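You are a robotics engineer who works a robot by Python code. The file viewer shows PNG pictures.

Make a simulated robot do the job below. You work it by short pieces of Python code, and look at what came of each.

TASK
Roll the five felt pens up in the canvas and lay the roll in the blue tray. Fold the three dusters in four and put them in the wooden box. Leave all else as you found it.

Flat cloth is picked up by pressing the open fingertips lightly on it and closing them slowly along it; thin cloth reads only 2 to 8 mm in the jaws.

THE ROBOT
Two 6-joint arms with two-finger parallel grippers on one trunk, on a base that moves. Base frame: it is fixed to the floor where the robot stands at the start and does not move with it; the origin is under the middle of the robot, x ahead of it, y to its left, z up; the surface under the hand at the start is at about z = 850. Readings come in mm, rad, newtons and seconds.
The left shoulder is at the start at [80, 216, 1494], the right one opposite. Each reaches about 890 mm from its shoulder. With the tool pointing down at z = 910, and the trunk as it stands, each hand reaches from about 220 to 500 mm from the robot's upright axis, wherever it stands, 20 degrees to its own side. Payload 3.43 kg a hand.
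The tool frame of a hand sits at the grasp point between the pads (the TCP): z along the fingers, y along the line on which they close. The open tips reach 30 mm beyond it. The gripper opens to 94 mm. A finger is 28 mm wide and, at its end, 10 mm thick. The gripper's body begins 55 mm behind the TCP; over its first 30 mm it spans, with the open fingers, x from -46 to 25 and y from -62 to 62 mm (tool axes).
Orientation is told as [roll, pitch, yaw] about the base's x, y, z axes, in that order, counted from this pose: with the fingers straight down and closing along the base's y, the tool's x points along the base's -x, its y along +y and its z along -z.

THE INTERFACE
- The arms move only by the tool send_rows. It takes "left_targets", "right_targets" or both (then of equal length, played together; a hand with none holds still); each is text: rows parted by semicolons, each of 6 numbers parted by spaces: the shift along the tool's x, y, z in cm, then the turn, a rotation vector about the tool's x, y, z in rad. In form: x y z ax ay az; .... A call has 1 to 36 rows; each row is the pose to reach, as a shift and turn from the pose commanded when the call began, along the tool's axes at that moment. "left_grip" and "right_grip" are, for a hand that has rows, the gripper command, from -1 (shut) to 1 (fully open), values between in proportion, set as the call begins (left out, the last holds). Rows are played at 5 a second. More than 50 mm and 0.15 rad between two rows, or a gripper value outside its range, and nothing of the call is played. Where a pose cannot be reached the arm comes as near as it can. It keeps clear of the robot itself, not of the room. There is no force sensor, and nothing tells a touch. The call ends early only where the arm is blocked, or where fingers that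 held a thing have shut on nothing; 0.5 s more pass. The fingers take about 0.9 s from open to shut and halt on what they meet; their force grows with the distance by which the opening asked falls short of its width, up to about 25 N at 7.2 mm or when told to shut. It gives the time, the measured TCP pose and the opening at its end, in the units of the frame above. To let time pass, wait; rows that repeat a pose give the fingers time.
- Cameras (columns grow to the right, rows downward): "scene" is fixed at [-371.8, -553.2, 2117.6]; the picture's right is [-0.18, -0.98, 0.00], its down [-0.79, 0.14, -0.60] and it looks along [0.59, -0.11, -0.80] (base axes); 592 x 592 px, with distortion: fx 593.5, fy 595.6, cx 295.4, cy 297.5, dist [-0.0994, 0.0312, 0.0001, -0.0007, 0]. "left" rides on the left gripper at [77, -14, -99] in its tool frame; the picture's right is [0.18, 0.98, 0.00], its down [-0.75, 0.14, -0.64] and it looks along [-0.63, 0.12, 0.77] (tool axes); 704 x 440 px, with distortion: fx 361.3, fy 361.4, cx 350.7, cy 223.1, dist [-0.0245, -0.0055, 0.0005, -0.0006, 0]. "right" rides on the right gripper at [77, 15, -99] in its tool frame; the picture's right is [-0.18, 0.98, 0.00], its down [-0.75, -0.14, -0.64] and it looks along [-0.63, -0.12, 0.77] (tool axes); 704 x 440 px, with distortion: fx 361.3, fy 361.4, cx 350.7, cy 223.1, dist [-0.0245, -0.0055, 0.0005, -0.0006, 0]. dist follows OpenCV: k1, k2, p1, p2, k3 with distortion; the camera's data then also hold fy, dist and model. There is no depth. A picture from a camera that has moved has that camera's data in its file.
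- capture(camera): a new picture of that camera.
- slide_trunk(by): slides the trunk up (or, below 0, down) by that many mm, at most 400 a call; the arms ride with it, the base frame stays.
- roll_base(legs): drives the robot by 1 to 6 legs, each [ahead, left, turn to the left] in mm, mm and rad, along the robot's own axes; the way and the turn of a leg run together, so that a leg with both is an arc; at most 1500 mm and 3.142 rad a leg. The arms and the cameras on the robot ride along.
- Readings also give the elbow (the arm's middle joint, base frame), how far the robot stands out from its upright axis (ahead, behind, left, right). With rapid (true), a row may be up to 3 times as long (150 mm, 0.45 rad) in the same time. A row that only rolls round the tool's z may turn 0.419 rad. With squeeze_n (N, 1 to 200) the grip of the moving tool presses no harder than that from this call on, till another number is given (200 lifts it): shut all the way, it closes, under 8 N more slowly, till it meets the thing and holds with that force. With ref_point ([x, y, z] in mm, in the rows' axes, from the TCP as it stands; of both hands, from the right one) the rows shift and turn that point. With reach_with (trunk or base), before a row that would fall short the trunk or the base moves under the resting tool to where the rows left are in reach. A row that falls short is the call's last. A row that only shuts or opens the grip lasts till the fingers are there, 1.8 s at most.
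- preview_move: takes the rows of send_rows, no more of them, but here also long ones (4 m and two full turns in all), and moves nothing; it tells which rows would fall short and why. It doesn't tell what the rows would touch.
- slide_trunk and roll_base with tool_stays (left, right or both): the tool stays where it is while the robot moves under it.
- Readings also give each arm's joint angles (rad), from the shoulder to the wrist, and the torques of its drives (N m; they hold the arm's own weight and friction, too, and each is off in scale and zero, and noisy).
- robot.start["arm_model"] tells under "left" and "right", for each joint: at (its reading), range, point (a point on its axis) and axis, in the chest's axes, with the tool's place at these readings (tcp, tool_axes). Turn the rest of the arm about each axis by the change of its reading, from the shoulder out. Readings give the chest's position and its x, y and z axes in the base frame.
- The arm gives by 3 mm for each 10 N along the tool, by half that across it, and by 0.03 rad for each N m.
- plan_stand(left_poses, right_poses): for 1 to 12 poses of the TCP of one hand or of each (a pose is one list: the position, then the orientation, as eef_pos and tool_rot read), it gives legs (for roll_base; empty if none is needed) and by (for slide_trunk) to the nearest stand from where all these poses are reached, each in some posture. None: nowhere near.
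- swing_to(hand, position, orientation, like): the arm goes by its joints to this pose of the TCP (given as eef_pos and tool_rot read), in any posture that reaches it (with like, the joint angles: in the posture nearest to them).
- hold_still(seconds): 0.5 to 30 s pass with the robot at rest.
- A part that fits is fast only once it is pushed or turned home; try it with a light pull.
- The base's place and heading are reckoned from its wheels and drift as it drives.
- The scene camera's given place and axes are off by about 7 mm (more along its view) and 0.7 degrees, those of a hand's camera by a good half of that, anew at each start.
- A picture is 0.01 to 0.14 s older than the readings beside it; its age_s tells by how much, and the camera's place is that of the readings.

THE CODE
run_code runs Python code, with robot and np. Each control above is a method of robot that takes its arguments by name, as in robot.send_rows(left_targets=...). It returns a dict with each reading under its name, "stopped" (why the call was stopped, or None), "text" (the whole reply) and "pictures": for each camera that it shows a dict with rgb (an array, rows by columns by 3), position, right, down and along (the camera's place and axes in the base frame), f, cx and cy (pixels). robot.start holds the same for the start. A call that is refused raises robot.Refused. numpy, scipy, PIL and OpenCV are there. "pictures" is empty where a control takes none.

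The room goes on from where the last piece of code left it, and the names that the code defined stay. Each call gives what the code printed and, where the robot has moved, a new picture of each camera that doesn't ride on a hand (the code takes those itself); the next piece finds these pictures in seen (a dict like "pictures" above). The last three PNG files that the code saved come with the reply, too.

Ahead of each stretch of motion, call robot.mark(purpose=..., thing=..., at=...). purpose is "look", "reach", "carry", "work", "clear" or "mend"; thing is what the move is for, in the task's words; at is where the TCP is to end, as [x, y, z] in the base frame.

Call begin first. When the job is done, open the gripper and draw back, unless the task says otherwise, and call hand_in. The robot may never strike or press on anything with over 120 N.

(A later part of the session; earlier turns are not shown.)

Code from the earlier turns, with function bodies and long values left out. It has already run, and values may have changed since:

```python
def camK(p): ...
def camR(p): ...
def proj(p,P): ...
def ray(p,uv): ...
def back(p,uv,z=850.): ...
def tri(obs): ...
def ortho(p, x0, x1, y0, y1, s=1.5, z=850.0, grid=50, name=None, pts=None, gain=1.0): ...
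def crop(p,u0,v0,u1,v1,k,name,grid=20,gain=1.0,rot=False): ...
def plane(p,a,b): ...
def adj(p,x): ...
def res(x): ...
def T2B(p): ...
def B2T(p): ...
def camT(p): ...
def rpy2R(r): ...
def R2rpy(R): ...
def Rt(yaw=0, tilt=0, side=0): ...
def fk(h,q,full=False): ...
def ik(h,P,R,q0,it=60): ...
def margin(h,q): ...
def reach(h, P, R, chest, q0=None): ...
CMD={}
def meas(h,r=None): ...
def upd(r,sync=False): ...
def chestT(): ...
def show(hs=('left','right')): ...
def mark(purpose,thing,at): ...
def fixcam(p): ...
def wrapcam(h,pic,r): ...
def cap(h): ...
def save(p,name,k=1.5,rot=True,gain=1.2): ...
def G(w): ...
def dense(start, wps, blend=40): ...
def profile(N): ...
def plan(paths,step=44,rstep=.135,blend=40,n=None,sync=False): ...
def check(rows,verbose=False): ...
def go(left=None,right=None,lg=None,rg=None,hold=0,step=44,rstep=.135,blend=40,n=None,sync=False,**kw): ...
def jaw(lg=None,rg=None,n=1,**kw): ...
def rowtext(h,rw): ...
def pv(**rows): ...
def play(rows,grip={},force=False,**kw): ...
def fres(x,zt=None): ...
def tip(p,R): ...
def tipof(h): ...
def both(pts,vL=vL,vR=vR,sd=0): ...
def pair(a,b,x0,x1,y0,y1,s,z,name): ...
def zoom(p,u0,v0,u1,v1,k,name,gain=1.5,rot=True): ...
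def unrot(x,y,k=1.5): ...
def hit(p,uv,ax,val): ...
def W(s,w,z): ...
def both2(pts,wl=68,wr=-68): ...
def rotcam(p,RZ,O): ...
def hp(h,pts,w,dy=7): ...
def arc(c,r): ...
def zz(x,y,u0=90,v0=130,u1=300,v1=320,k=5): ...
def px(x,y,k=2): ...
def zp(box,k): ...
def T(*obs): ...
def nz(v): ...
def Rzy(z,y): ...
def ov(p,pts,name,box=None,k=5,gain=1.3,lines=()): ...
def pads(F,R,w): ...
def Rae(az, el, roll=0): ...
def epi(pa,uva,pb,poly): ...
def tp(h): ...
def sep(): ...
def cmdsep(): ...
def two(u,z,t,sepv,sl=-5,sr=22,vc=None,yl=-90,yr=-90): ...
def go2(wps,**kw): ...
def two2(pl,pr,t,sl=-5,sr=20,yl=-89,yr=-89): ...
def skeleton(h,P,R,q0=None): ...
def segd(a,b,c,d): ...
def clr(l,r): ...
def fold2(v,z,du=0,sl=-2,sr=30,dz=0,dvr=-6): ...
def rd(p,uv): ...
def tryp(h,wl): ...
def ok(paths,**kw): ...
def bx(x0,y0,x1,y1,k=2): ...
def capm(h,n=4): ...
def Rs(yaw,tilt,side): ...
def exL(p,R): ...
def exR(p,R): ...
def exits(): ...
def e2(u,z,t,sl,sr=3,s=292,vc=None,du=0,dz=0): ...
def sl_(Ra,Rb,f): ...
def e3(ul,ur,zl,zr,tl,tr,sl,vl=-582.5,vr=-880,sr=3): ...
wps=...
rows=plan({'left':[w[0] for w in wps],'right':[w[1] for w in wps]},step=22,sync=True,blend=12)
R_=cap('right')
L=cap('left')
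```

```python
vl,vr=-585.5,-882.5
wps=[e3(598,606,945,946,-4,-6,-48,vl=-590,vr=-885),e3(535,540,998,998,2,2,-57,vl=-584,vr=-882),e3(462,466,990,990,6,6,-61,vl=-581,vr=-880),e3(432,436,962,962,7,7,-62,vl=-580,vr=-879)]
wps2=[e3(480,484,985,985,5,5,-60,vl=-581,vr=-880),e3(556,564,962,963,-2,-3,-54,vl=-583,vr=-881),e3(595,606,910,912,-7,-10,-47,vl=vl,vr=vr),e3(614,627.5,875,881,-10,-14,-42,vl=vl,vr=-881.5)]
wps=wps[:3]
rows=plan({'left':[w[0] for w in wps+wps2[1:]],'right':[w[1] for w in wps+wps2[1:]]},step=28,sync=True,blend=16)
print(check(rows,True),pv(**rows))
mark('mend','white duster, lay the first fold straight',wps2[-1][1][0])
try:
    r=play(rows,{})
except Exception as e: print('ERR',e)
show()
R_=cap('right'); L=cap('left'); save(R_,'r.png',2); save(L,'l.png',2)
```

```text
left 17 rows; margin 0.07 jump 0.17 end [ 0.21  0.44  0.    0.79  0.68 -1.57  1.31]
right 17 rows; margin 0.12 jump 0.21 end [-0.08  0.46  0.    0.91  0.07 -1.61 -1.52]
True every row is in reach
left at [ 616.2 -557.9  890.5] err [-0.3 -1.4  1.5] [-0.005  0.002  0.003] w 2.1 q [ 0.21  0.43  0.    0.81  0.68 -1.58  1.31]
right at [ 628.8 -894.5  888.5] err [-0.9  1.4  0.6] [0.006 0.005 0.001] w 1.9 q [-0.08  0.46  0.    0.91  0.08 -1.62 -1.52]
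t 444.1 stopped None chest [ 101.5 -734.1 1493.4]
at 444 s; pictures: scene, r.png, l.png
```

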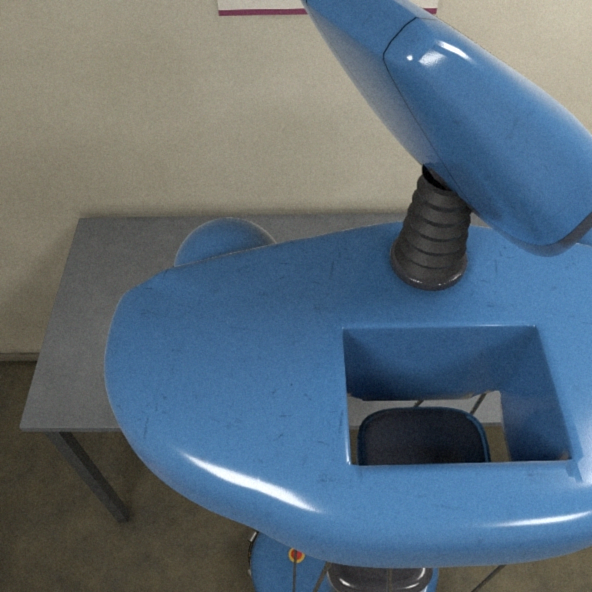

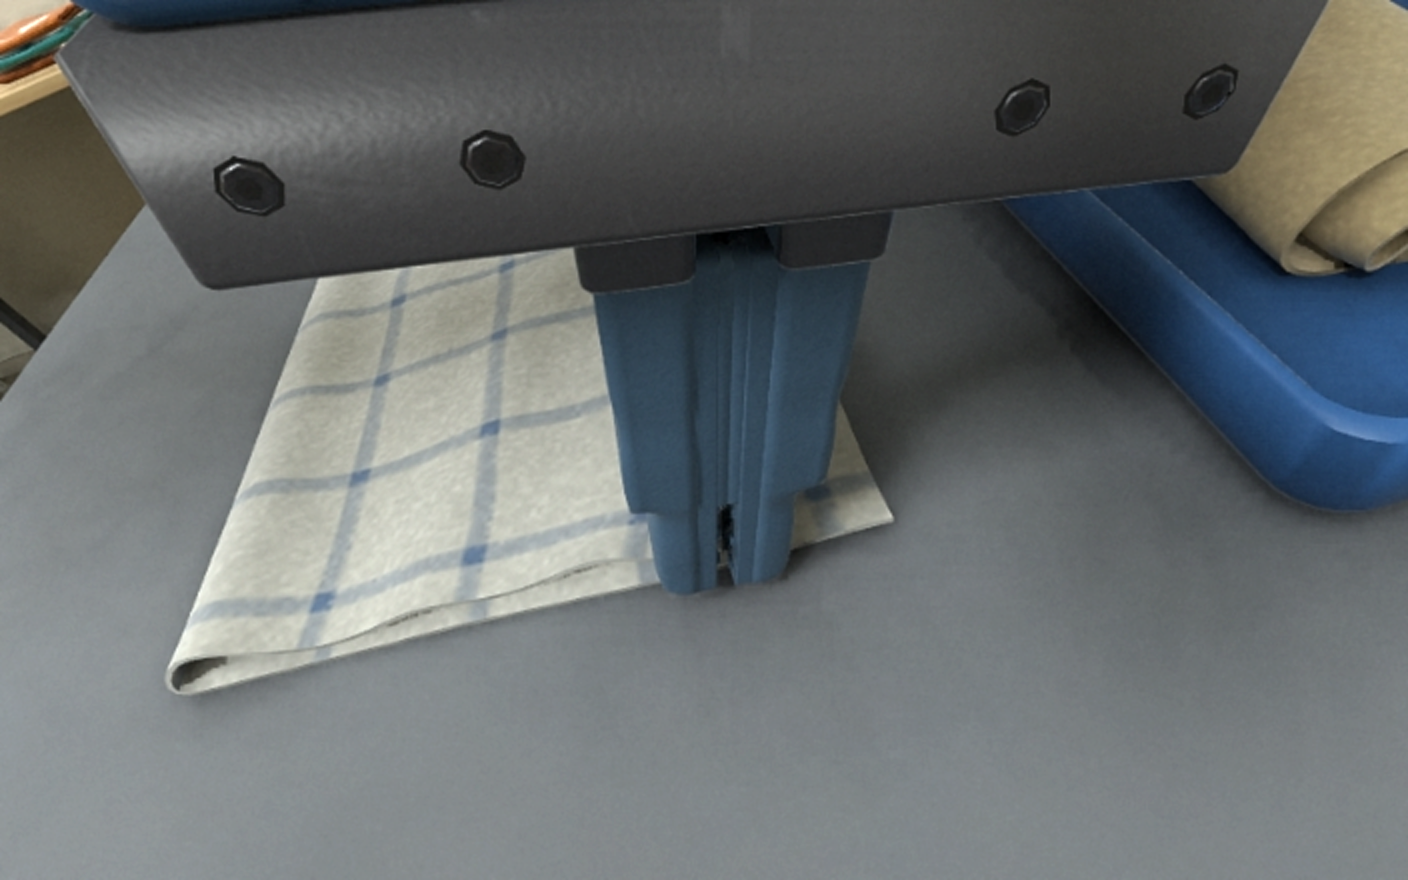

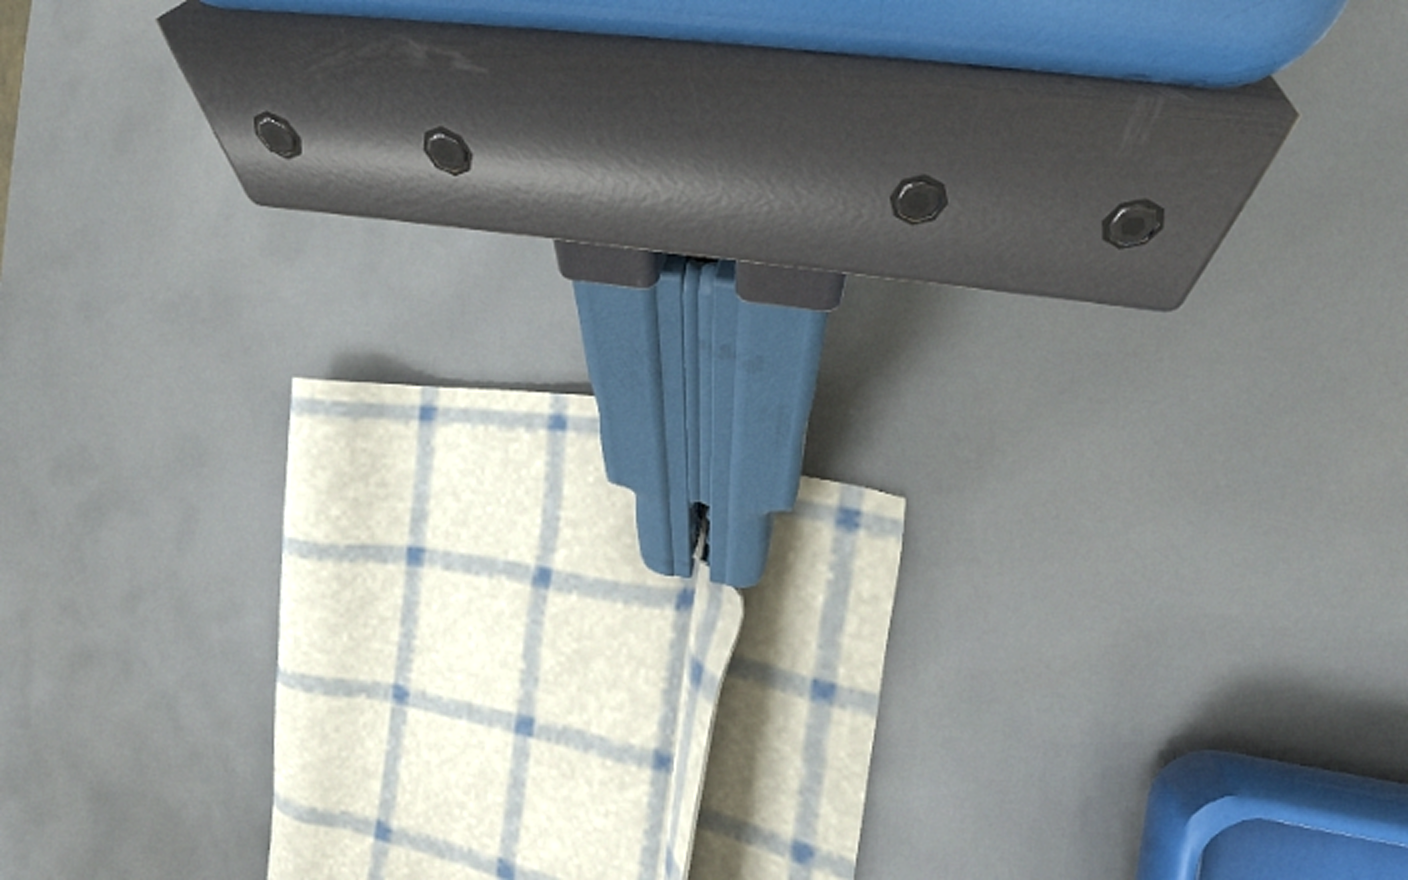

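```python
print('L bottom corner',back(L,px(906,497),851),back(L,px(848,517),851),back(L,px(822,690),851))
for z in (858,):
    print(z,'L top',[back(L,px(*p),z).round(1)[:2] for p in [(292,377),(428,412),(557,422),(415,555),(542,576),(684,598),(400,692),(526,724),(663,761)]])
print('R bottom',[back(R_,px(*p),851).round(1)[:2] for p in [(893,520),(818,494),(478,617),(320,660),(190,694)]])
for z in (858,):
    print(z,'R top',[back(R_,px(*p),z).round(1)[:2] for p in [(166,680),(321,601),(474,555),(640,520),(360,477),(490,428)]])
```

```text
L bottom corner [ 650.62623289 -566.52288327  851.        ] [ 638.96479075 -573.14716558  851.        ] [ 639.22030487 -613.13485638  851.        ]
858 L top [array([ 484.3, -562. ]), array([ 530.5, -565.2]), array([ 567.8, -562.3]), array([ 531.8, -602.6]), array([ 569.2, -600.1]), array([ 605.9, -597.4]), array([ 532.1, -639.6]), array([ 570. , -637.6]), array([ 606.4, -636.4])]
R bottom [array([ 657.2, -898. ]), array([ 644.5, -886.9]), array([ 566.8, -894.4]), array([ 528.6, -894.6]), array([ 494.9, -894.5])]
858 R top [array([ 494.7, -893.9]), array([ 531.4, -884.1]), array([ 568.7, -883.2]), array([ 606.9, -886.1]), array([ 534.3, -848.6]), array([ 570.3, -845. ])]
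at 444 s; pictures: none, as the robot has not moved
```

```python
Fl=tp('left'); Fr=tp('right'); RL=CMD['left'][1]; RR=CMD['right'][1]
print(Fl.round(1),Fr.round(1))
Fr2=Fr+[0,9,0]
wl=[tip(Fl+[22,0,3],Rs(90,-6,-42)),tip(Fl+[42,0,16],Rs(90,2,-42)),tip(Fl+[40,-5,50],Rs(85,6,-38)),tip([575,-670,965],Rt(35,8,-22))]
wr=[tip(Fr2+[22,0,3],Rs(92,-8,3)),tip(Fr2+[42,0,16],Rs(92,0,3)),tip(Fr2+[42,0,50],Rs(105,4,2)),tip([640,-885,935],Rt(172,0,0))]
rows=plan({'left':wl,'right':wr},step=22,sync=True,blend=14)
print(check(rows,True),pv(**rows),clr(wl[-1],wr[-1]))
```

```text
[ 612.6 -576.6  867.1] [ 622.5 -894.3  858.9]
left 15 rows; margin 0.39 jump 0.16 end [-0.18  0.04  0.    1.79  0.35 -1.62  0.84]
right 15 rows; margin 0.14 jump 0.13 end [-0.14  0.3   0.    1.42  0.   -1.72 -2.86]
True every row is in reach {'el': 0.0, 'er': 0.0, 'ml': 0.39, 'mr': 0.14, 'ff': 314, 'fh': 318, 'hf': 284, 'hh': 258, 'q7': (np.float64(0.84), np.float64(-2.86))}
at 444 s; pictures: scene
```

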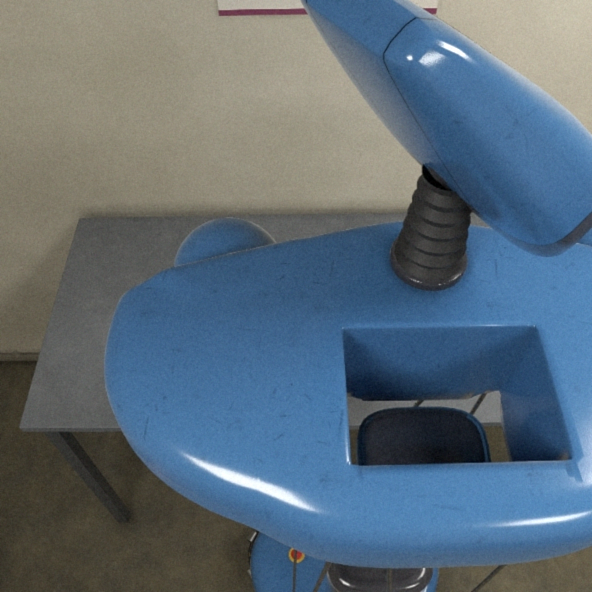

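```python
mark('clear','white duster, let go of the first fold',wr[-1][0])
try:
    r=go(right=[tip(Fr2,RR)],n=1)
    r=jaw(lg=22,rg=22)
    rows=plan({'left':wl,'right':wr},step=22,sync=True,blend=14)
    r=play(rows,{})
except Exception as e: print('ERR',e)
show()
R_=cap('right'); L=cap('left'); save(R_,'r.png',2); save(L,'l.png',2)
```

```text
left at [ 571.  -658.5  992.7] err [0.1 0.3 0.2] [-0.003 -0.005 -0.002] w 22.0 q [-0.18  0.04  0.    1.8   0.35 -1.62  0.84]
right at [ 639.4 -885.   965.4] err [-0.6  0.   0.4] [0.004 0.005 0.   ] w 21.9 q [-0.13  0.3   0.    1.42  0.   -1.73 -2.86]
t 448.8 stopped None chest [ 101.7 -734.1 1493.4]
at 449 s; pictures: scene, r.png, l.png
```

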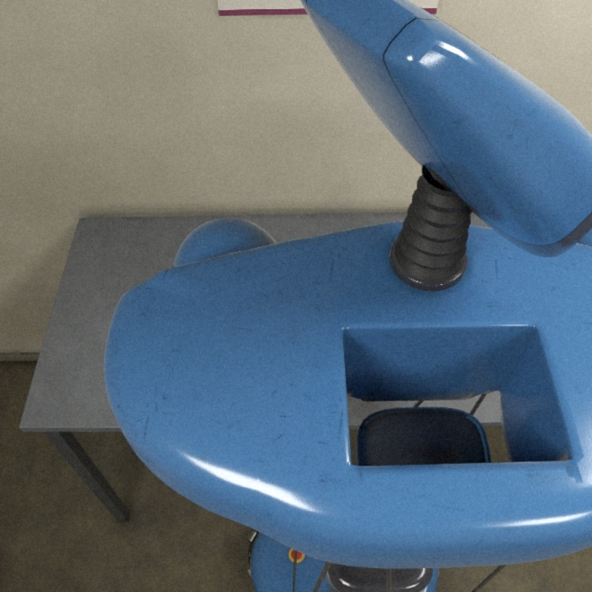

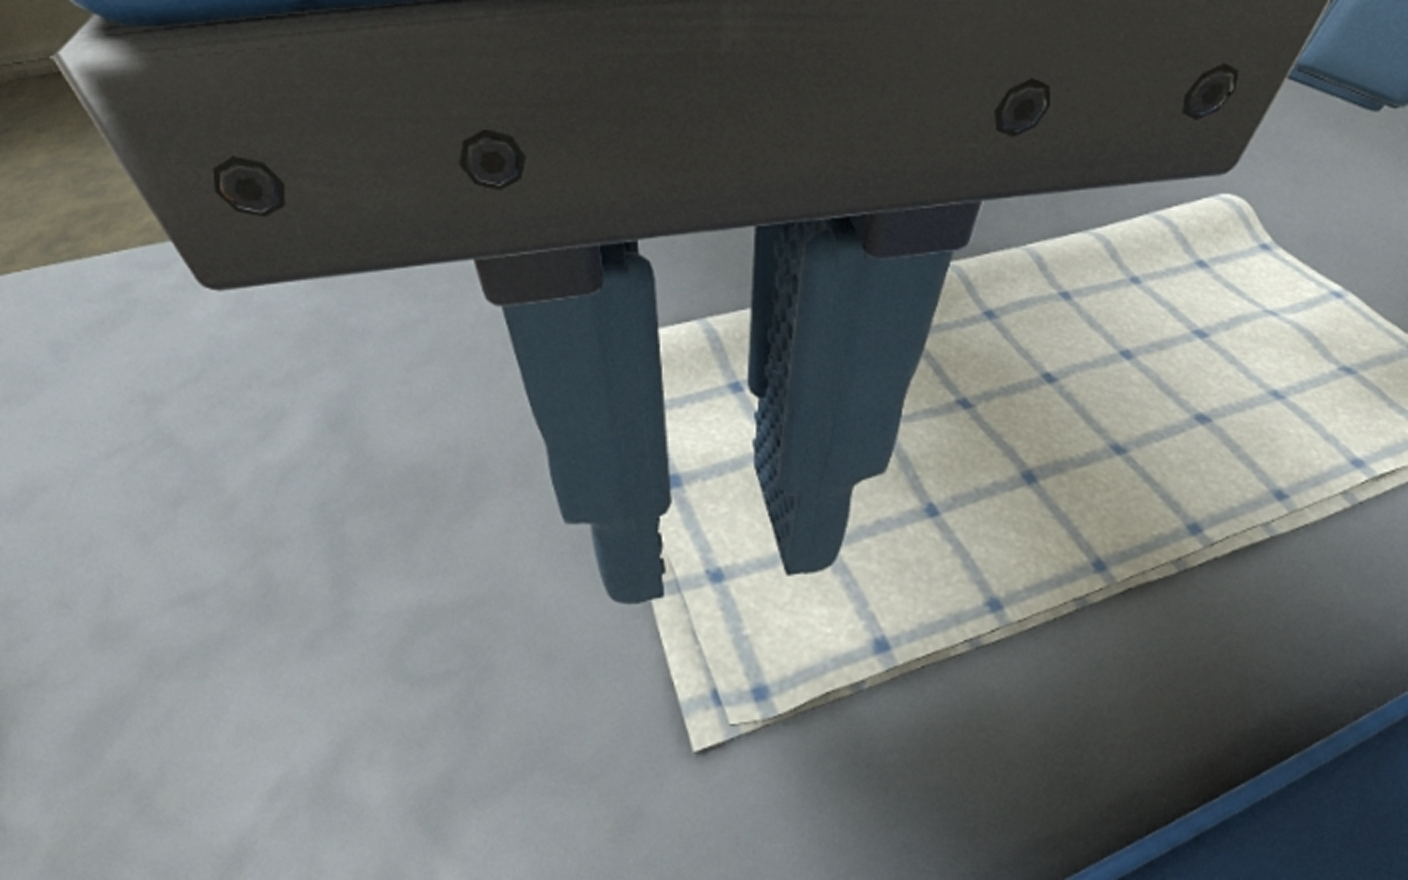

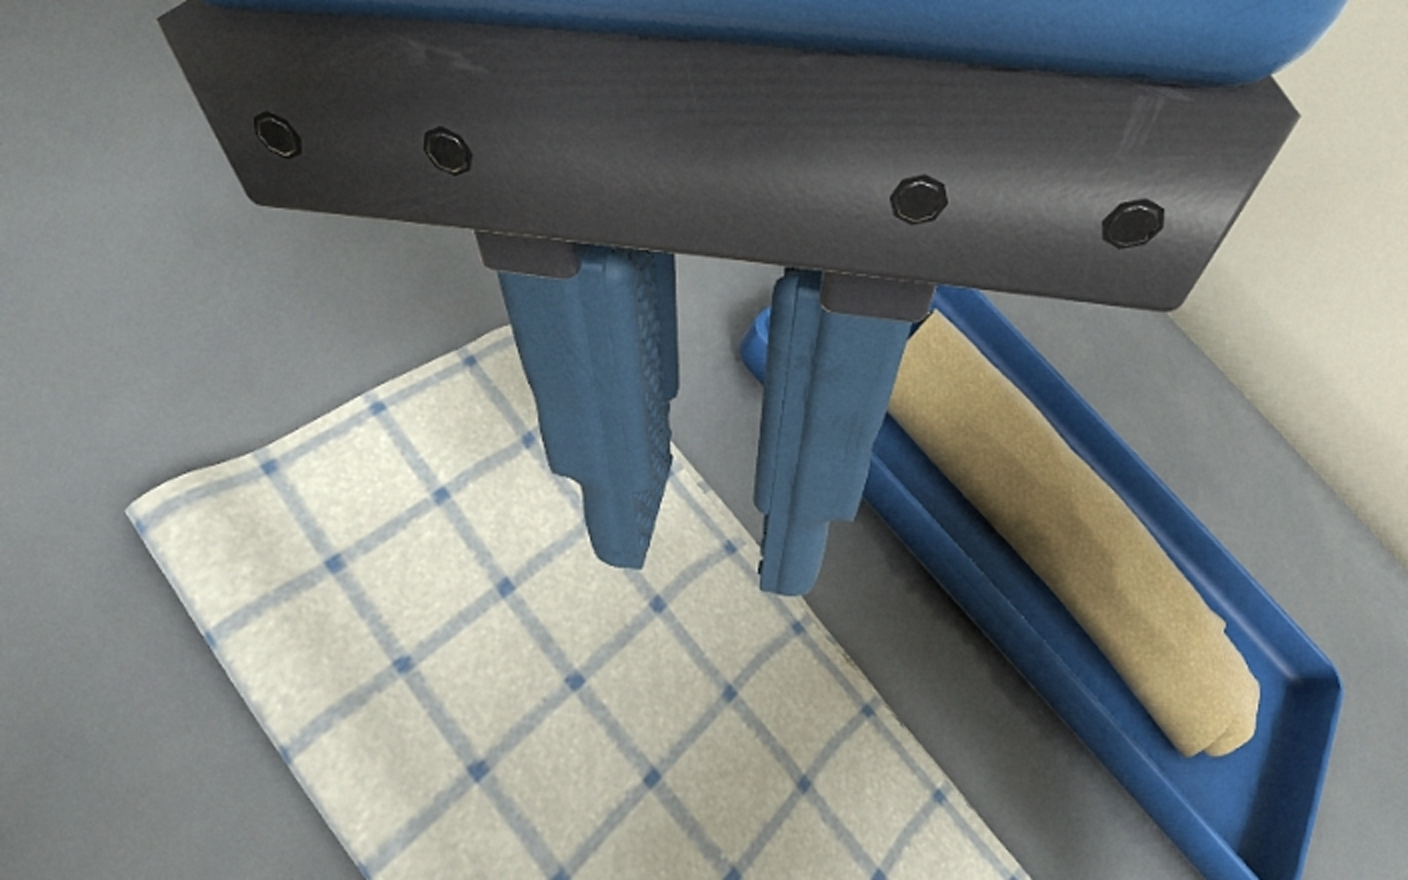

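```python
print('R bottom corner',back(R_,px(694,752),851),'edge',back(R_,px(652,602),851))
print('R top corner',back(R_,px(731,723),854),'edge',back(R_,px(677,575),854),back(R_,px(700,645),854))
print('spine',[back(R_,px(*p),857).round(1) for p in [(660,328),(750,310),(1030,245),(1228,194)]])
print('L left spine',back(L,px(126,513),856),'left edge',[back(L,px(*p),854).round(1) for p in [(255,450),(365,393),(460,347),(510,324)]],'spine',back(L,px(360,878),856))
print('L far edge',[back(L,px(*p),851).round(1) for p in [(672,442),(820,615),(1030,878)]])
ortho(R_,440,720,-960,-540,s=2.2,z=853,name='o.png')
```

```text
R bottom corner [ 657.18808456 -895.57448694  851.        ] edge [ 610.07514924 -894.05955523  851.        ]
R top corner [ 653.93484043 -883.68938432  854.        ] edge [ 605.07089115 -884.21189016  854.        ] [ 629.57508472 -884.65373256  854.        ]
spine [array([ 494.5, -857.3,  857. ]), array([ 495.6, -817.8,  857. ]), array([ 493.2, -675.5,  857. ]), array([ 486.7, -548.3,  857. ])]
L left spine [ 486.04763707 -557.48625912  856.        ] left edge [array([ 524.2, -555.5,  854. ]), array([ 563.3, -553.2,  854. ]), array([ 602.5, -552. ,  854. ]), array([ 625.5, -551.7,  854. ])] spine [ 485.83088742 -681.78758432  856.        ]
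L far edge [array([ 652.1, -627.5,  851. ]), array([ 655.1, -717.9,  851. ]), array([ 653.8, -840.4,  851. ])]
at 449 s; pictures: o.png
```

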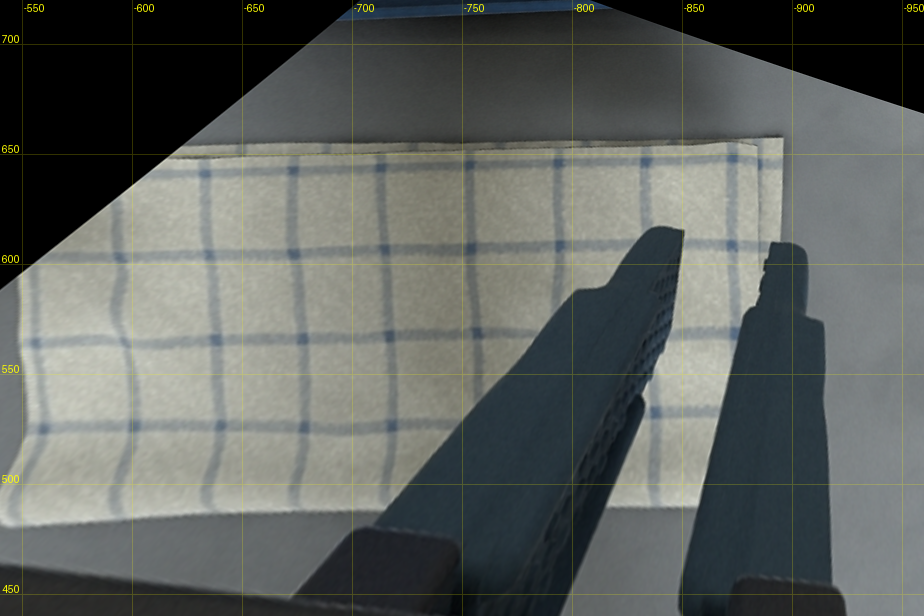

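```python
Rr=Rt(176,0,0)
wr=[tip([637,-866.5,875],Rr),tip([637,-866.5,850.8],Rr)]
wl=[tip([540,-720,950],Rt(15,8,-24)),tip([525,-745,940],Rt(2,8,-25))]
rows=plan({'left':wl,'right':wr},step=24,sync=True,blend=10)
print(check(rows,True),pv(**rows),clr(wl[-1],wr[-1]))
mark('reach','white duster, open corner for the second fold',wr[-1][0])
try:
    r=play(rows,{'left':34,'right':44})
except Exception as e: print('ERR',e)
show()
R_=cap('right'); L=cap('left'); save(R_,'r.png',2); save(L,'l.png',2)
```

```text
left 6 rows; margin 0.41 jump 0.09 end [-0.39 -0.05  0.    1.8   0.35 -1.45  0.43]
right 6 rows; margin 0.11 jump 0.07 end [-0.18  0.33  0.    1.12  0.   -1.44 -2.89]
True every row is in reach {'el': 0.0, 'er': 0.0, 'ml': 0.55, 'mr': 0.11, 'ff': 246, 'fh': 271, 'hf': 198, 'hh': 200, 'q7': (np.float64(0.43), np.float64(-2.89))}
left at [ 519.8 -732.2  967.6] err [-1.2  0.1  0.7] [ 0.001 -0.001 -0.001] w 34.0 q [-0.39 -0.05  0.    1.81  0.35 -1.46  0.44]
right at [ 636.7 -865.9  882.9] err [-0.3  0.6  2.1] [ 0.005 -0.    -0.002] w 43.9 q [-0.18  0.33  0.    1.13  0.   -1.45 -2.89]
t 450.4 stopped None chest [ 100.6 -734.  1493.5]
at 450 s; pictures: scene, r.png, l.png
```

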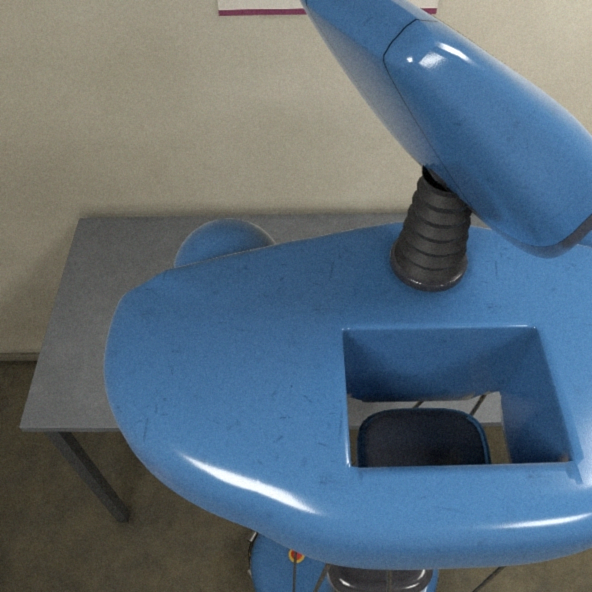

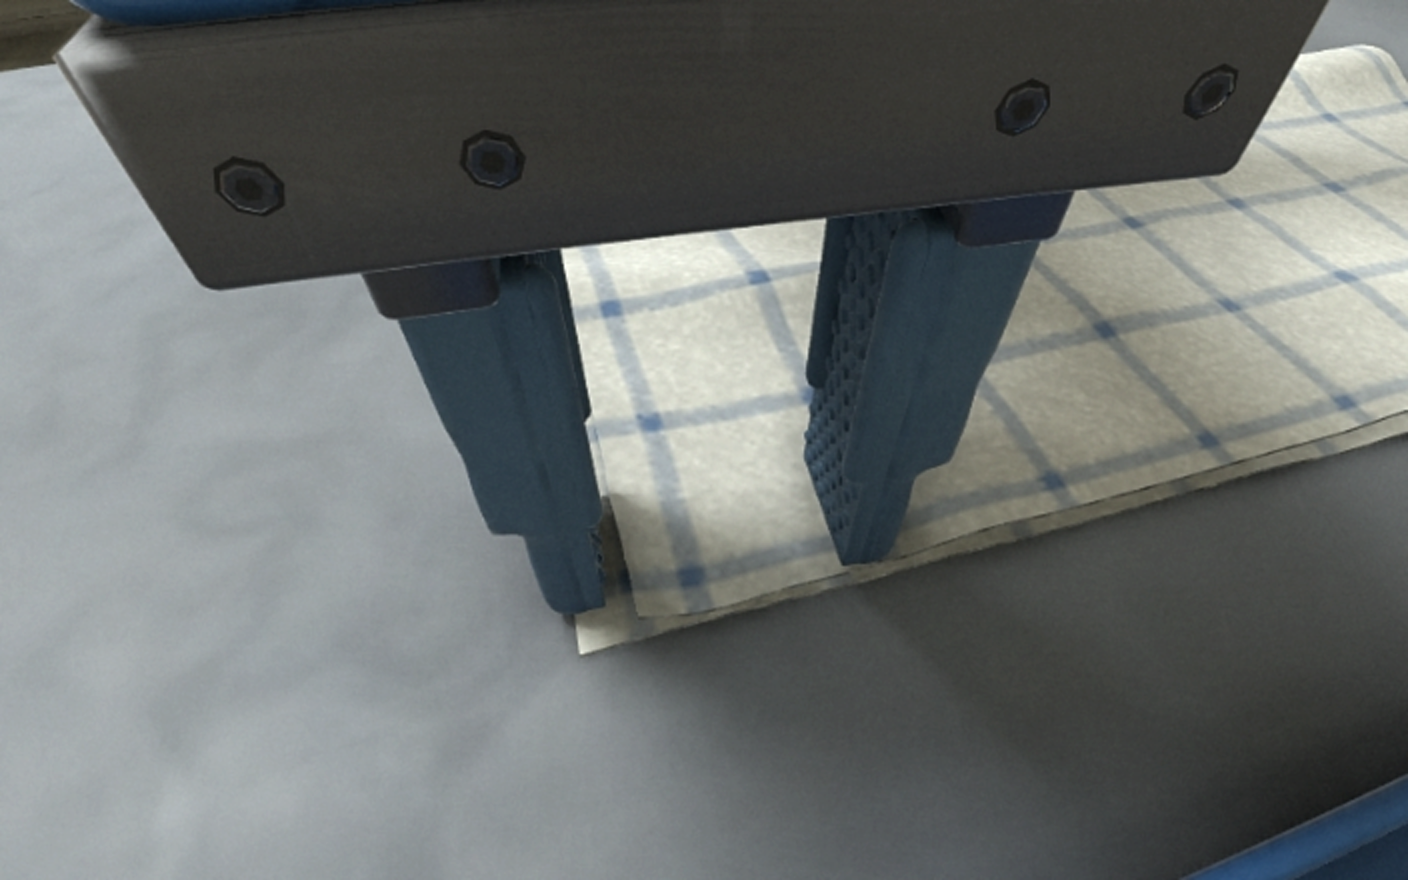

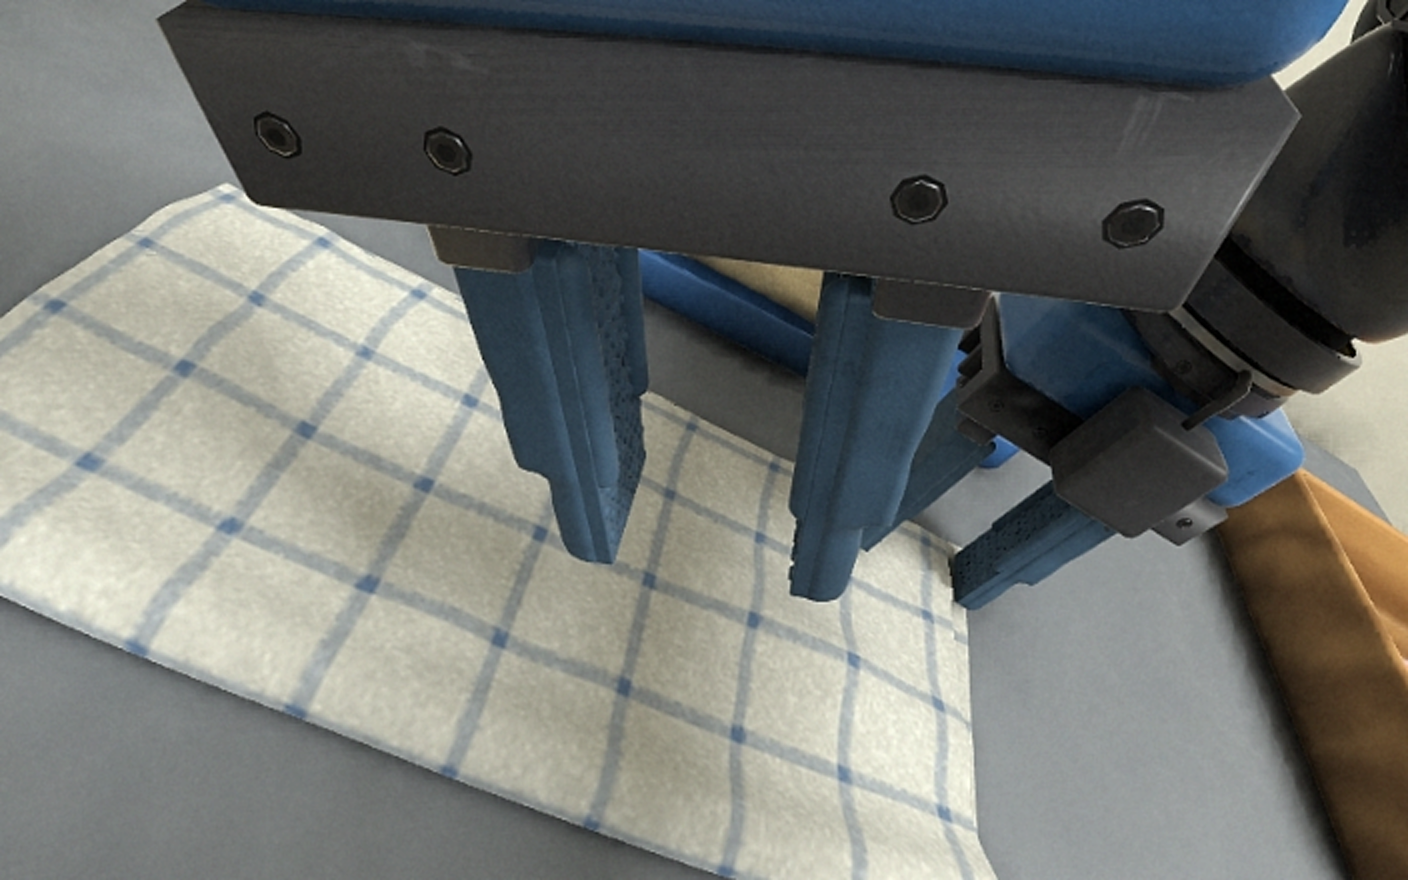

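```python
mark('work','white duster, pinch both layers',CMD['right'][0])
try:
    r=go(right=[tip([637,-866.5,850.7],Rt(176,0,2.2))],n=1)
    print(r['right_eef_pos'] if 'right_eef_pos' in r else '')
    r=jaw(rg=0,squeeze_n=7)
except Exception as e: print('ERR',e)
show()
R_=cap('right'); L=cap('left'); save(R_,'r.png',2); save(L,'l.png',2)
```

```text
[473.3, -966.2, 883.1]
left at [ 520.8 -732.4  967.4] err [-0.2  0.   0.5] [ 0.002 -0.001 -0.001] w 34.0 q [-0.39 -0.05  0.    1.8   0.35 -1.46  0.44]
right at [ 637.2 -867.2  883.2] err [0.2 0.5 2.5] [-0.001 -0.003 -0.002] w 4.6 q [-0.16  0.32  0.    1.14  0.04 -1.45 -2.91]
t 454.4 stopped None chest [ 101.1 -734.2 1493.4]
at 454 s; pictures: scene, r.png, l.png
```

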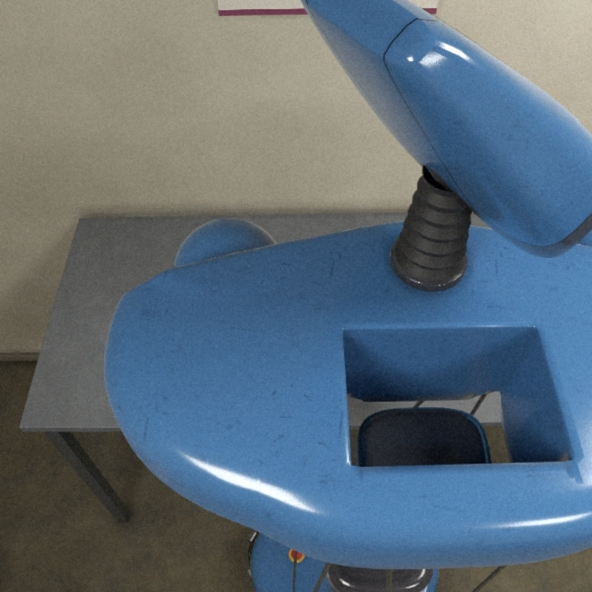

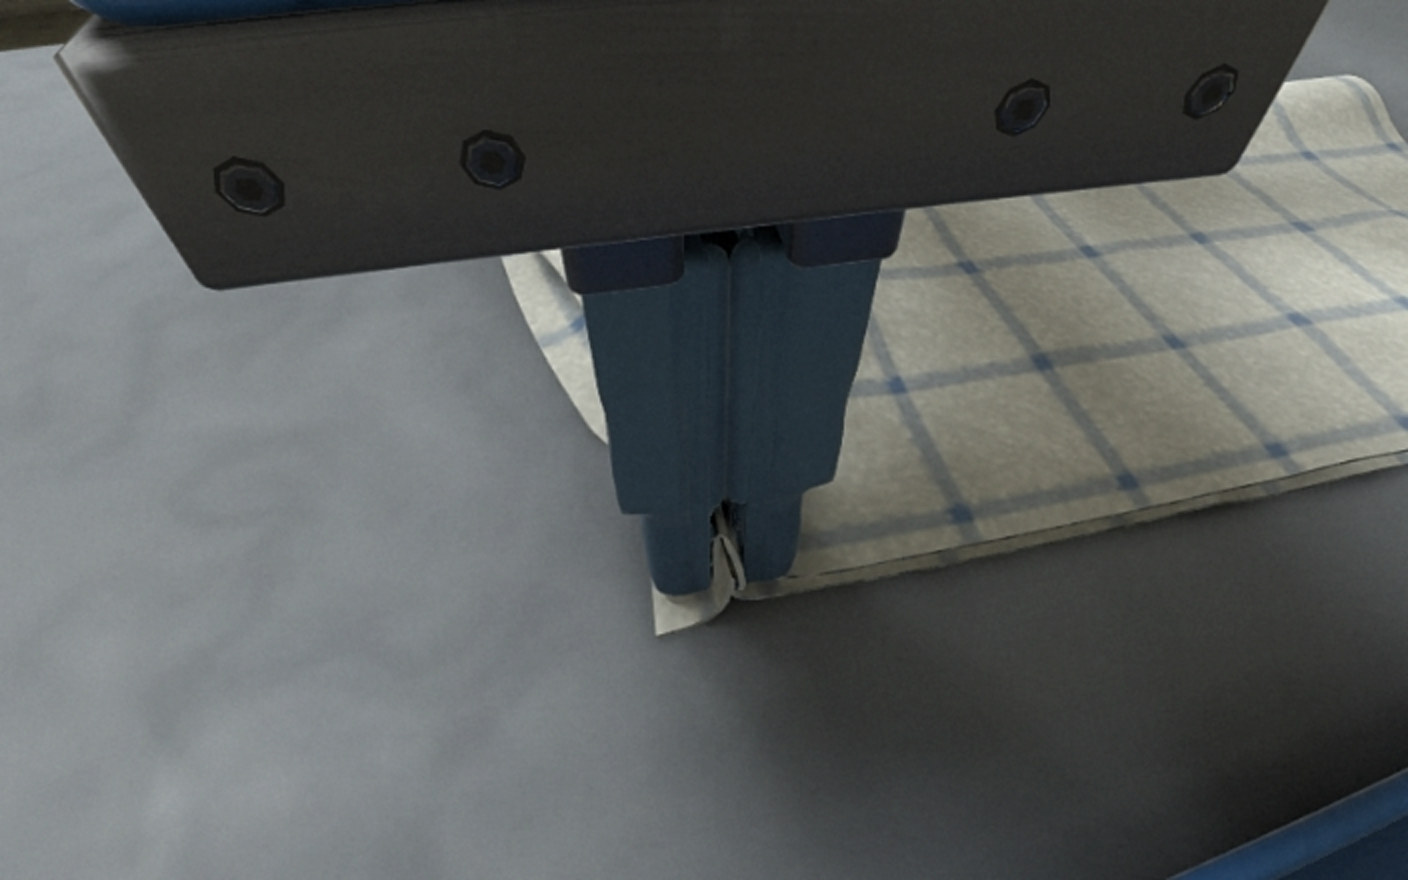

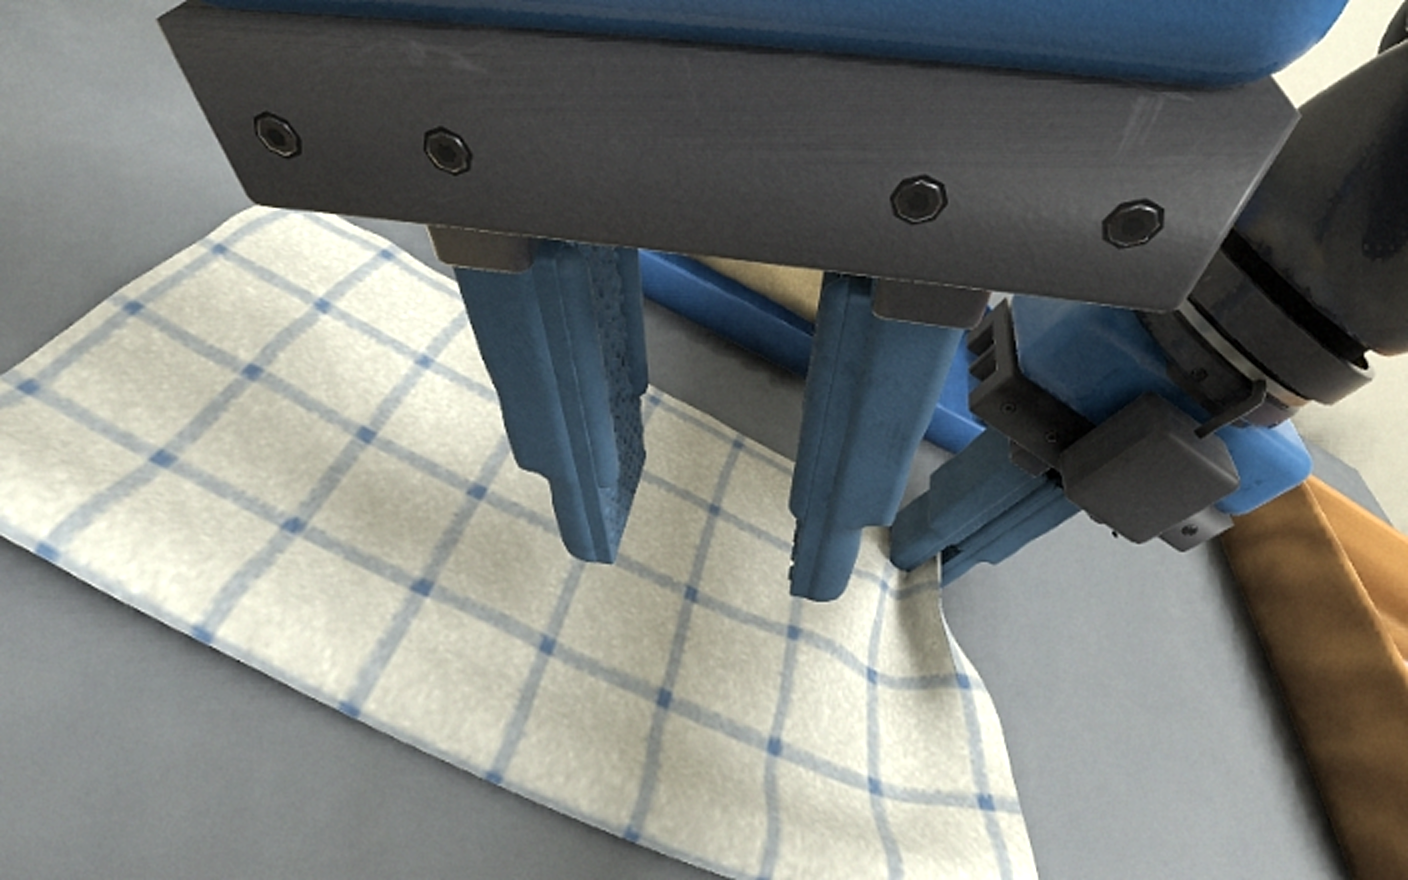

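```python
ortho(L,440,720,-960,-540,s=2.4,z=854,name='o.png')
print('spine',[back(L,px(*p),856).round(1) for p in [(0,535),(200,640),(490,783),(730,878)]])
print('left edge',[back(L,px(*p),854).round(1) for p in [(0,375),(120,295),(200,238),(250,208)]])
print('right edge',[back(L,px(*p),855).round(1) for p in [(1038,878),(1020,795),(990,700)]])
print('far',[back(L,px(*p),852).round(1) for p in [(325,215),(455,282),(660,390),(790,458)]])
for sr in (15,20,25,30):
    print(sr,clr(tip([507,-888,851],Rt(0,6,0)),tip([637,-867,857],Rt(176,0,sr))))
```

```text
spine [array([ 498. , -602.4,  856. ]), array([ 494. , -653.9,  856. ]), array([ 488.4, -731.7,  856. ]), array([ 487.8, -801.3,  856. ])]
left edge [array([ 536.6, -568.3,  854. ]), array([ 578.2, -569.4,  854. ]), array([ 615. , -568.8,  854. ]), array([ 640., -570.,  854.])]
right edge [array([ 521. , -913.5,  855. ]), array([ 547.1, -909.6,  855. ]), array([ 580.1, -899.9,  855. ])]
far [array([ 658.2, -588.6,  852. ]), array([ 658.2, -643.6,  852. ]), array([ 656.9, -737.4,  852. ]), array([ 656.2, -801.8,  852. ])]
15 {'el': 0.0, 'er': 11.1, 'ml': 0.66, 'mr': 0.0, 'ff': 59, 'fh': 159, 'hf': 59, 'hh': 139, 'q7': (np.float64(0.9), np.float64(-3.0))}
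20 {'el': 0.0, 'er': 23.0, 'ml': 0.66, 'mr': 0.0, 'ff': 69, 'fh': 165, 'hf': 69, 'hh': 139, 'q7': (np.float64(0.9), np.float64(-3.0))}
25 {'el': 0.0, 'er': 35.4, 'ml': 0.66, 'mr': 0.0, 'ff': 79, 'fh': 173, 'hf': 79, 'hh': 140, 'q7': (np.float64(0.9), np.float64(-3.0))}
30 {'el': 0.0, 'er': 48.5, 'ml': 0.66, 'mr': 0.0, 'ff': 90, 'fh': 182, 'hf': 90, 'hh': 141, 'q7': (np.float64(0.9), np.float64(-3.0))}
at 454 s; pictures: o.png
```

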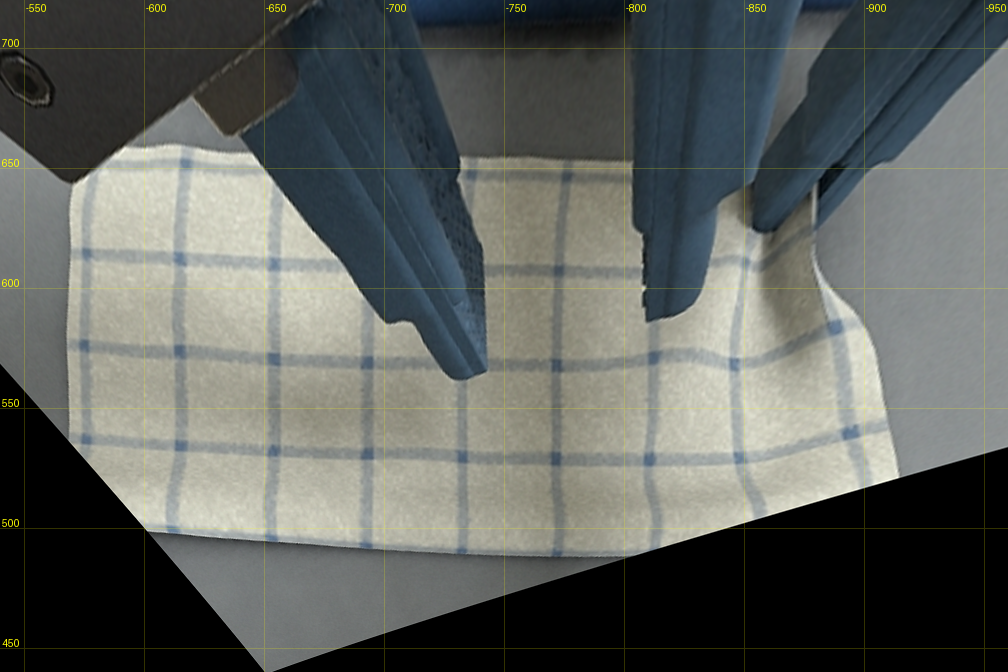

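```python
for yaw,tl,sr in [(160,0,30),(150,0,40),(150,-5,40),(145,0,45),(140,0,50),(155,5,45)]:
    for lt,ls,v in [(0,0,-886),(8,0,-886),(0,-5,-886),(8,-6,-880)]:
        c=clr(tip([507,v,851],Rt(0,lt,ls)),tip([637,-867,862],Rt(yaw,tl,sr)))
        print((yaw,tl,sr),(lt,ls,v),{k:c[k] for k in ('er','mr','ff','fh','hf','hh')},round(float(c['q7'][1]),2))
```

```text
(160, 0, 30) (0, 0, -886) {'er': 0.0, 'mr': 0.05, 'ff': 91, 'fh': 161, 'hf': 91, 'hh': 132} -2.96
(160, 0, 30) (8, 0, -886) {'er': 0.0, 'mr': 0.05, 'ff': 93, 'fh': 188, 'hf': 93, 'hh': 144} -2.96
(160, 0, 30) (0, -5, -886) {'er': 0.0, 'mr': 0.05, 'ff': 111, 'fh': 172, 'hf': 111, 'hh': 134} -2.96
(160, 0, 30) (8, -6, -880) {'er': 0.0, 'mr': 0.05, 'ff': 122, 'fh': 202, 'hf': 122, 'hh': 147} -2.96
(150, 0, 40) (0, 0, -886) {'er': 0.0, 'mr': 0.08, 'ff': 113, 'fh': 183, 'hf': 113, 'hh': 135} -2.92
(150, 0, 40) (8, 0, -886) {'er': 0.0, 'mr': 0.08, 'ff': 112, 'fh': 207, 'hf': 112, 'hh': 146} -2.92
(150, 0, 40) (0, -5, -886) {'er': 0.0, 'mr': 0.08, 'ff': 133, 'fh': 194, 'hf': 133, 'hh': 137} -2.92
(150, 0, 40) (8, -6, -880) {'er': 0.0, 'mr': 0.08, 'ff': 142, 'fh': 222, 'hf': 142, 'hh': 151} -2.92
(150, -5, 40) (0, 0, -886) {'er': 0.0, 'mr': 0.08, 'ff': 115, 'fh': 194, 'hf': 115, 'hh': 142} -2.92
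(150, -5, 40) (8, 0, -886) {'er': 0.0, 'mr': 0.08, 'ff': 117, 'fh': 218, 'hf': 117, 'hh': 153} -2.92
(150, -5, 40) (0, -5, -886) {'er': 0.0, 'mr': 0.08, 'ff': 135, 'fh': 204, 'hf': 135, 'hh': 144} -2.92
(150, -5, 40) (8, -6, -880) {'er': 0.0, 'mr': 0.08, 'ff': 146, 'fh': 231, 'hf': 146, 'hh': 157} -2.92
(145, 0, 45) (0, 0, -886) {'er': 0.0, 'mr': 0.08, 'ff': 123, 'fh': 195, 'hf': 123, 'hh': 137} -2.92
(145, 0, 45) (8, 0, -886) {'er': 0.0, 'mr': 0.08, 'ff': 122, 'fh': 217, 'hf': 122, 'hh': 148} -2.92
(145, 0, 45) (0, -5, -886) {'er': 0.0, 'mr': 0.08, 'ff': 143, 'fh': 205, 'hf': 143, 'hh': 139} -2.92
(145, 0, 45) (8, -6, -880) {'er': 0.0, 'mr': 0.08, 'ff': 151, 'fh': 231, 'hf': 151, 'hh': 153} -2.92
(140, 0, 50) (0, 0, -886) {'er': 0.0, 'mr': 0.07, 'ff': 133, 'fh': 206, 'hf': 133, 'hh': 139} -2.93
(140, 0, 50) (8, 0, -886) {'er': 0.0, 'mr': 0.07, 'ff': 132, 'fh': 227, 'hf': 132, 'hh': 150} -2.93
(140, 0, 50) (0, -5, -886) {'er': 0.0, 'mr': 0.07, 'ff': 153, 'fh': 215, 'hf': 153, 'hh': 142} -2.93
(140, 0, 50) (8, -6, -880) {'er': 0.0, 'mr': 0.07, 'ff': 162, 'fh': 240, 'hf': 162, 'hh': 155} -2.93
(155, 5, 45) (0, 0, -886) {'er': 20.6, 'mr': 0.0, 'ff': 124, 'fh': 186, 'hf': 124, 'hh': 131} -3.0
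(155, 5, 45) (8, 0, -886) {'er': 20.6, 'mr': 0.0, 'ff': 119, 'fh': 207, 'hf': 119, 'hh': 142} -3.0
(155, 5, 45) (0, -5, -886) {'er': 20.6, 'mr': 0.0, 'ff': 144, 'fh': 198, 'hf': 144, 'hh': 133} -3.0
(155, 5, 45) (8, -6, -880) {'er': 20.6, 'mr': 0.0, 'ff': 150, 'fh': 223, 'hf': 150, 'hh': 147} -3.0
at 454 s; pictures: none, as the robot has not moved
```

```python
def both(wl,wr,**kw):
    rows=plan({'left':wl,'right':wr},sync=True,**kw)
    cs=[clr(l,r_) for l,r_ in zip(rows['left'],rows['right'])]
    return rows,[c['ff'] for c in cs],pv(**rows)
for (yaw,tl,sr),(lt,ls,v) in [((176,0,2),(0,0,-886)),((160,0,30),(0,0,-886)),((150,-5,40),(0,0,-886)),((150,-5,40),(0,-5,-886)),((150,-5,40),(8,-8,-880))]:
    wr=[tip([637,-867,862],Rt(yaw,tl,sr))]*2; wl=[tip([510,v+30,900],Rt(0,lt,ls-10)),tip([507,v,853],Rt(0,lt,ls))]
    rows,f,t=both(wl,wr)
    print((yaw,tl,sr),(lt,ls,v),f,t[:300])
```

```text
(176, 0, 2) (0, 0, -886) [224, 172, 118, 66, 36, 37] left hand would fall short: row 4, 5, 6 (row 4: the arm would meet the other arm; short by 14.0 mm and 0.035 rad; no clear posture reaches the last pose from here; it does with the base 0.0 mm ahead and -100.0 to the left; it does with the tool turned by [-0.524, 0.087, 0.0] rad about the base axes;
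(160, 0, 30) (0, 0, -886) [230, 187, 162, 162, 160, 147, 108, 91] every row is in reach
(150, -5, 40) (0, 0, -886) [231, 190, 172, 175, 177, 177, 170, 132, 114] every row is in reach
(150, -5, 40) (0, -5, -886) [234, 199, 187, 191, 195, 197, 190, 152, 135] every row is in reach
(150, -5, 40) (8, -8, -880) [237, 209, 202, 206, 209, 212, 204, 169, 153] every row is in reach
at 454 s; pictures: scene
```

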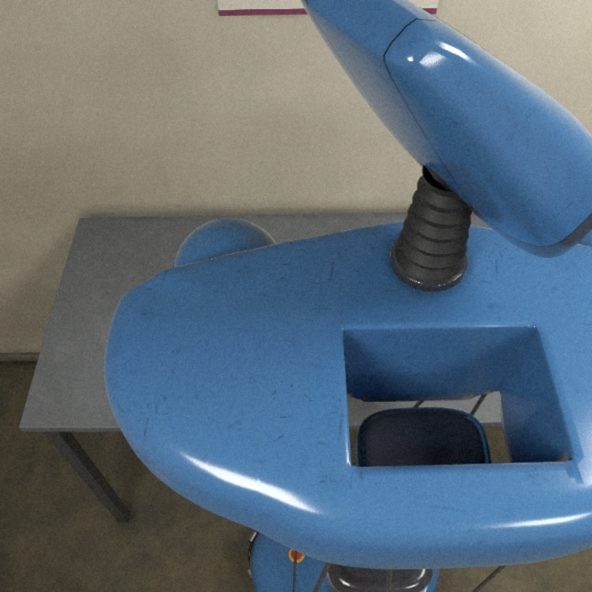

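```python
wr=[tip([637,-867,858],Rt(166,-2,18)),tip([637,-867,863],Rt(155,-4,35))]
wl=[tip([515,-810,920],Rt(0,6,-18)),tip([507,-876,888],Rt(0,3,-8))]
rows,f,t=both(wl,wr,step=36); print(f,t,check(rows))
mark('reach','white duster, spine corner for the second fold',wl[-1][0])
try:
    r=play(rows,{'right':0},squeeze_n=22)
except Exception as e: print('ERR',e)
show()
R_=cap('right'); L=cap('left'); save(R_,'r.png',2); save(L,'l.png',2)
```

```text
[237, 220, 209, 196, 182, 155, 140] every row is in reach True
left at [ 504.9 -871.5  918. ] err [-0.6  0.4  0.3] [ 0.004 -0.004  0.004] w 34.0 q [-0.81  0.27  0.    1.31  0.05 -1.44  0.8 ]
right at [ 637.8 -883.6  888.1] err [-1.1  0.6  0.6] [ 0.     0.003 -0.002] w 4.0 q [ 0.12  0.4   0.    0.91  0.6  -1.48 -2.92]
t 456.4 stopped None chest [ 101.6 -733.5 1493.4]
at 456 s; pictures: scene, r.png, l.png
```

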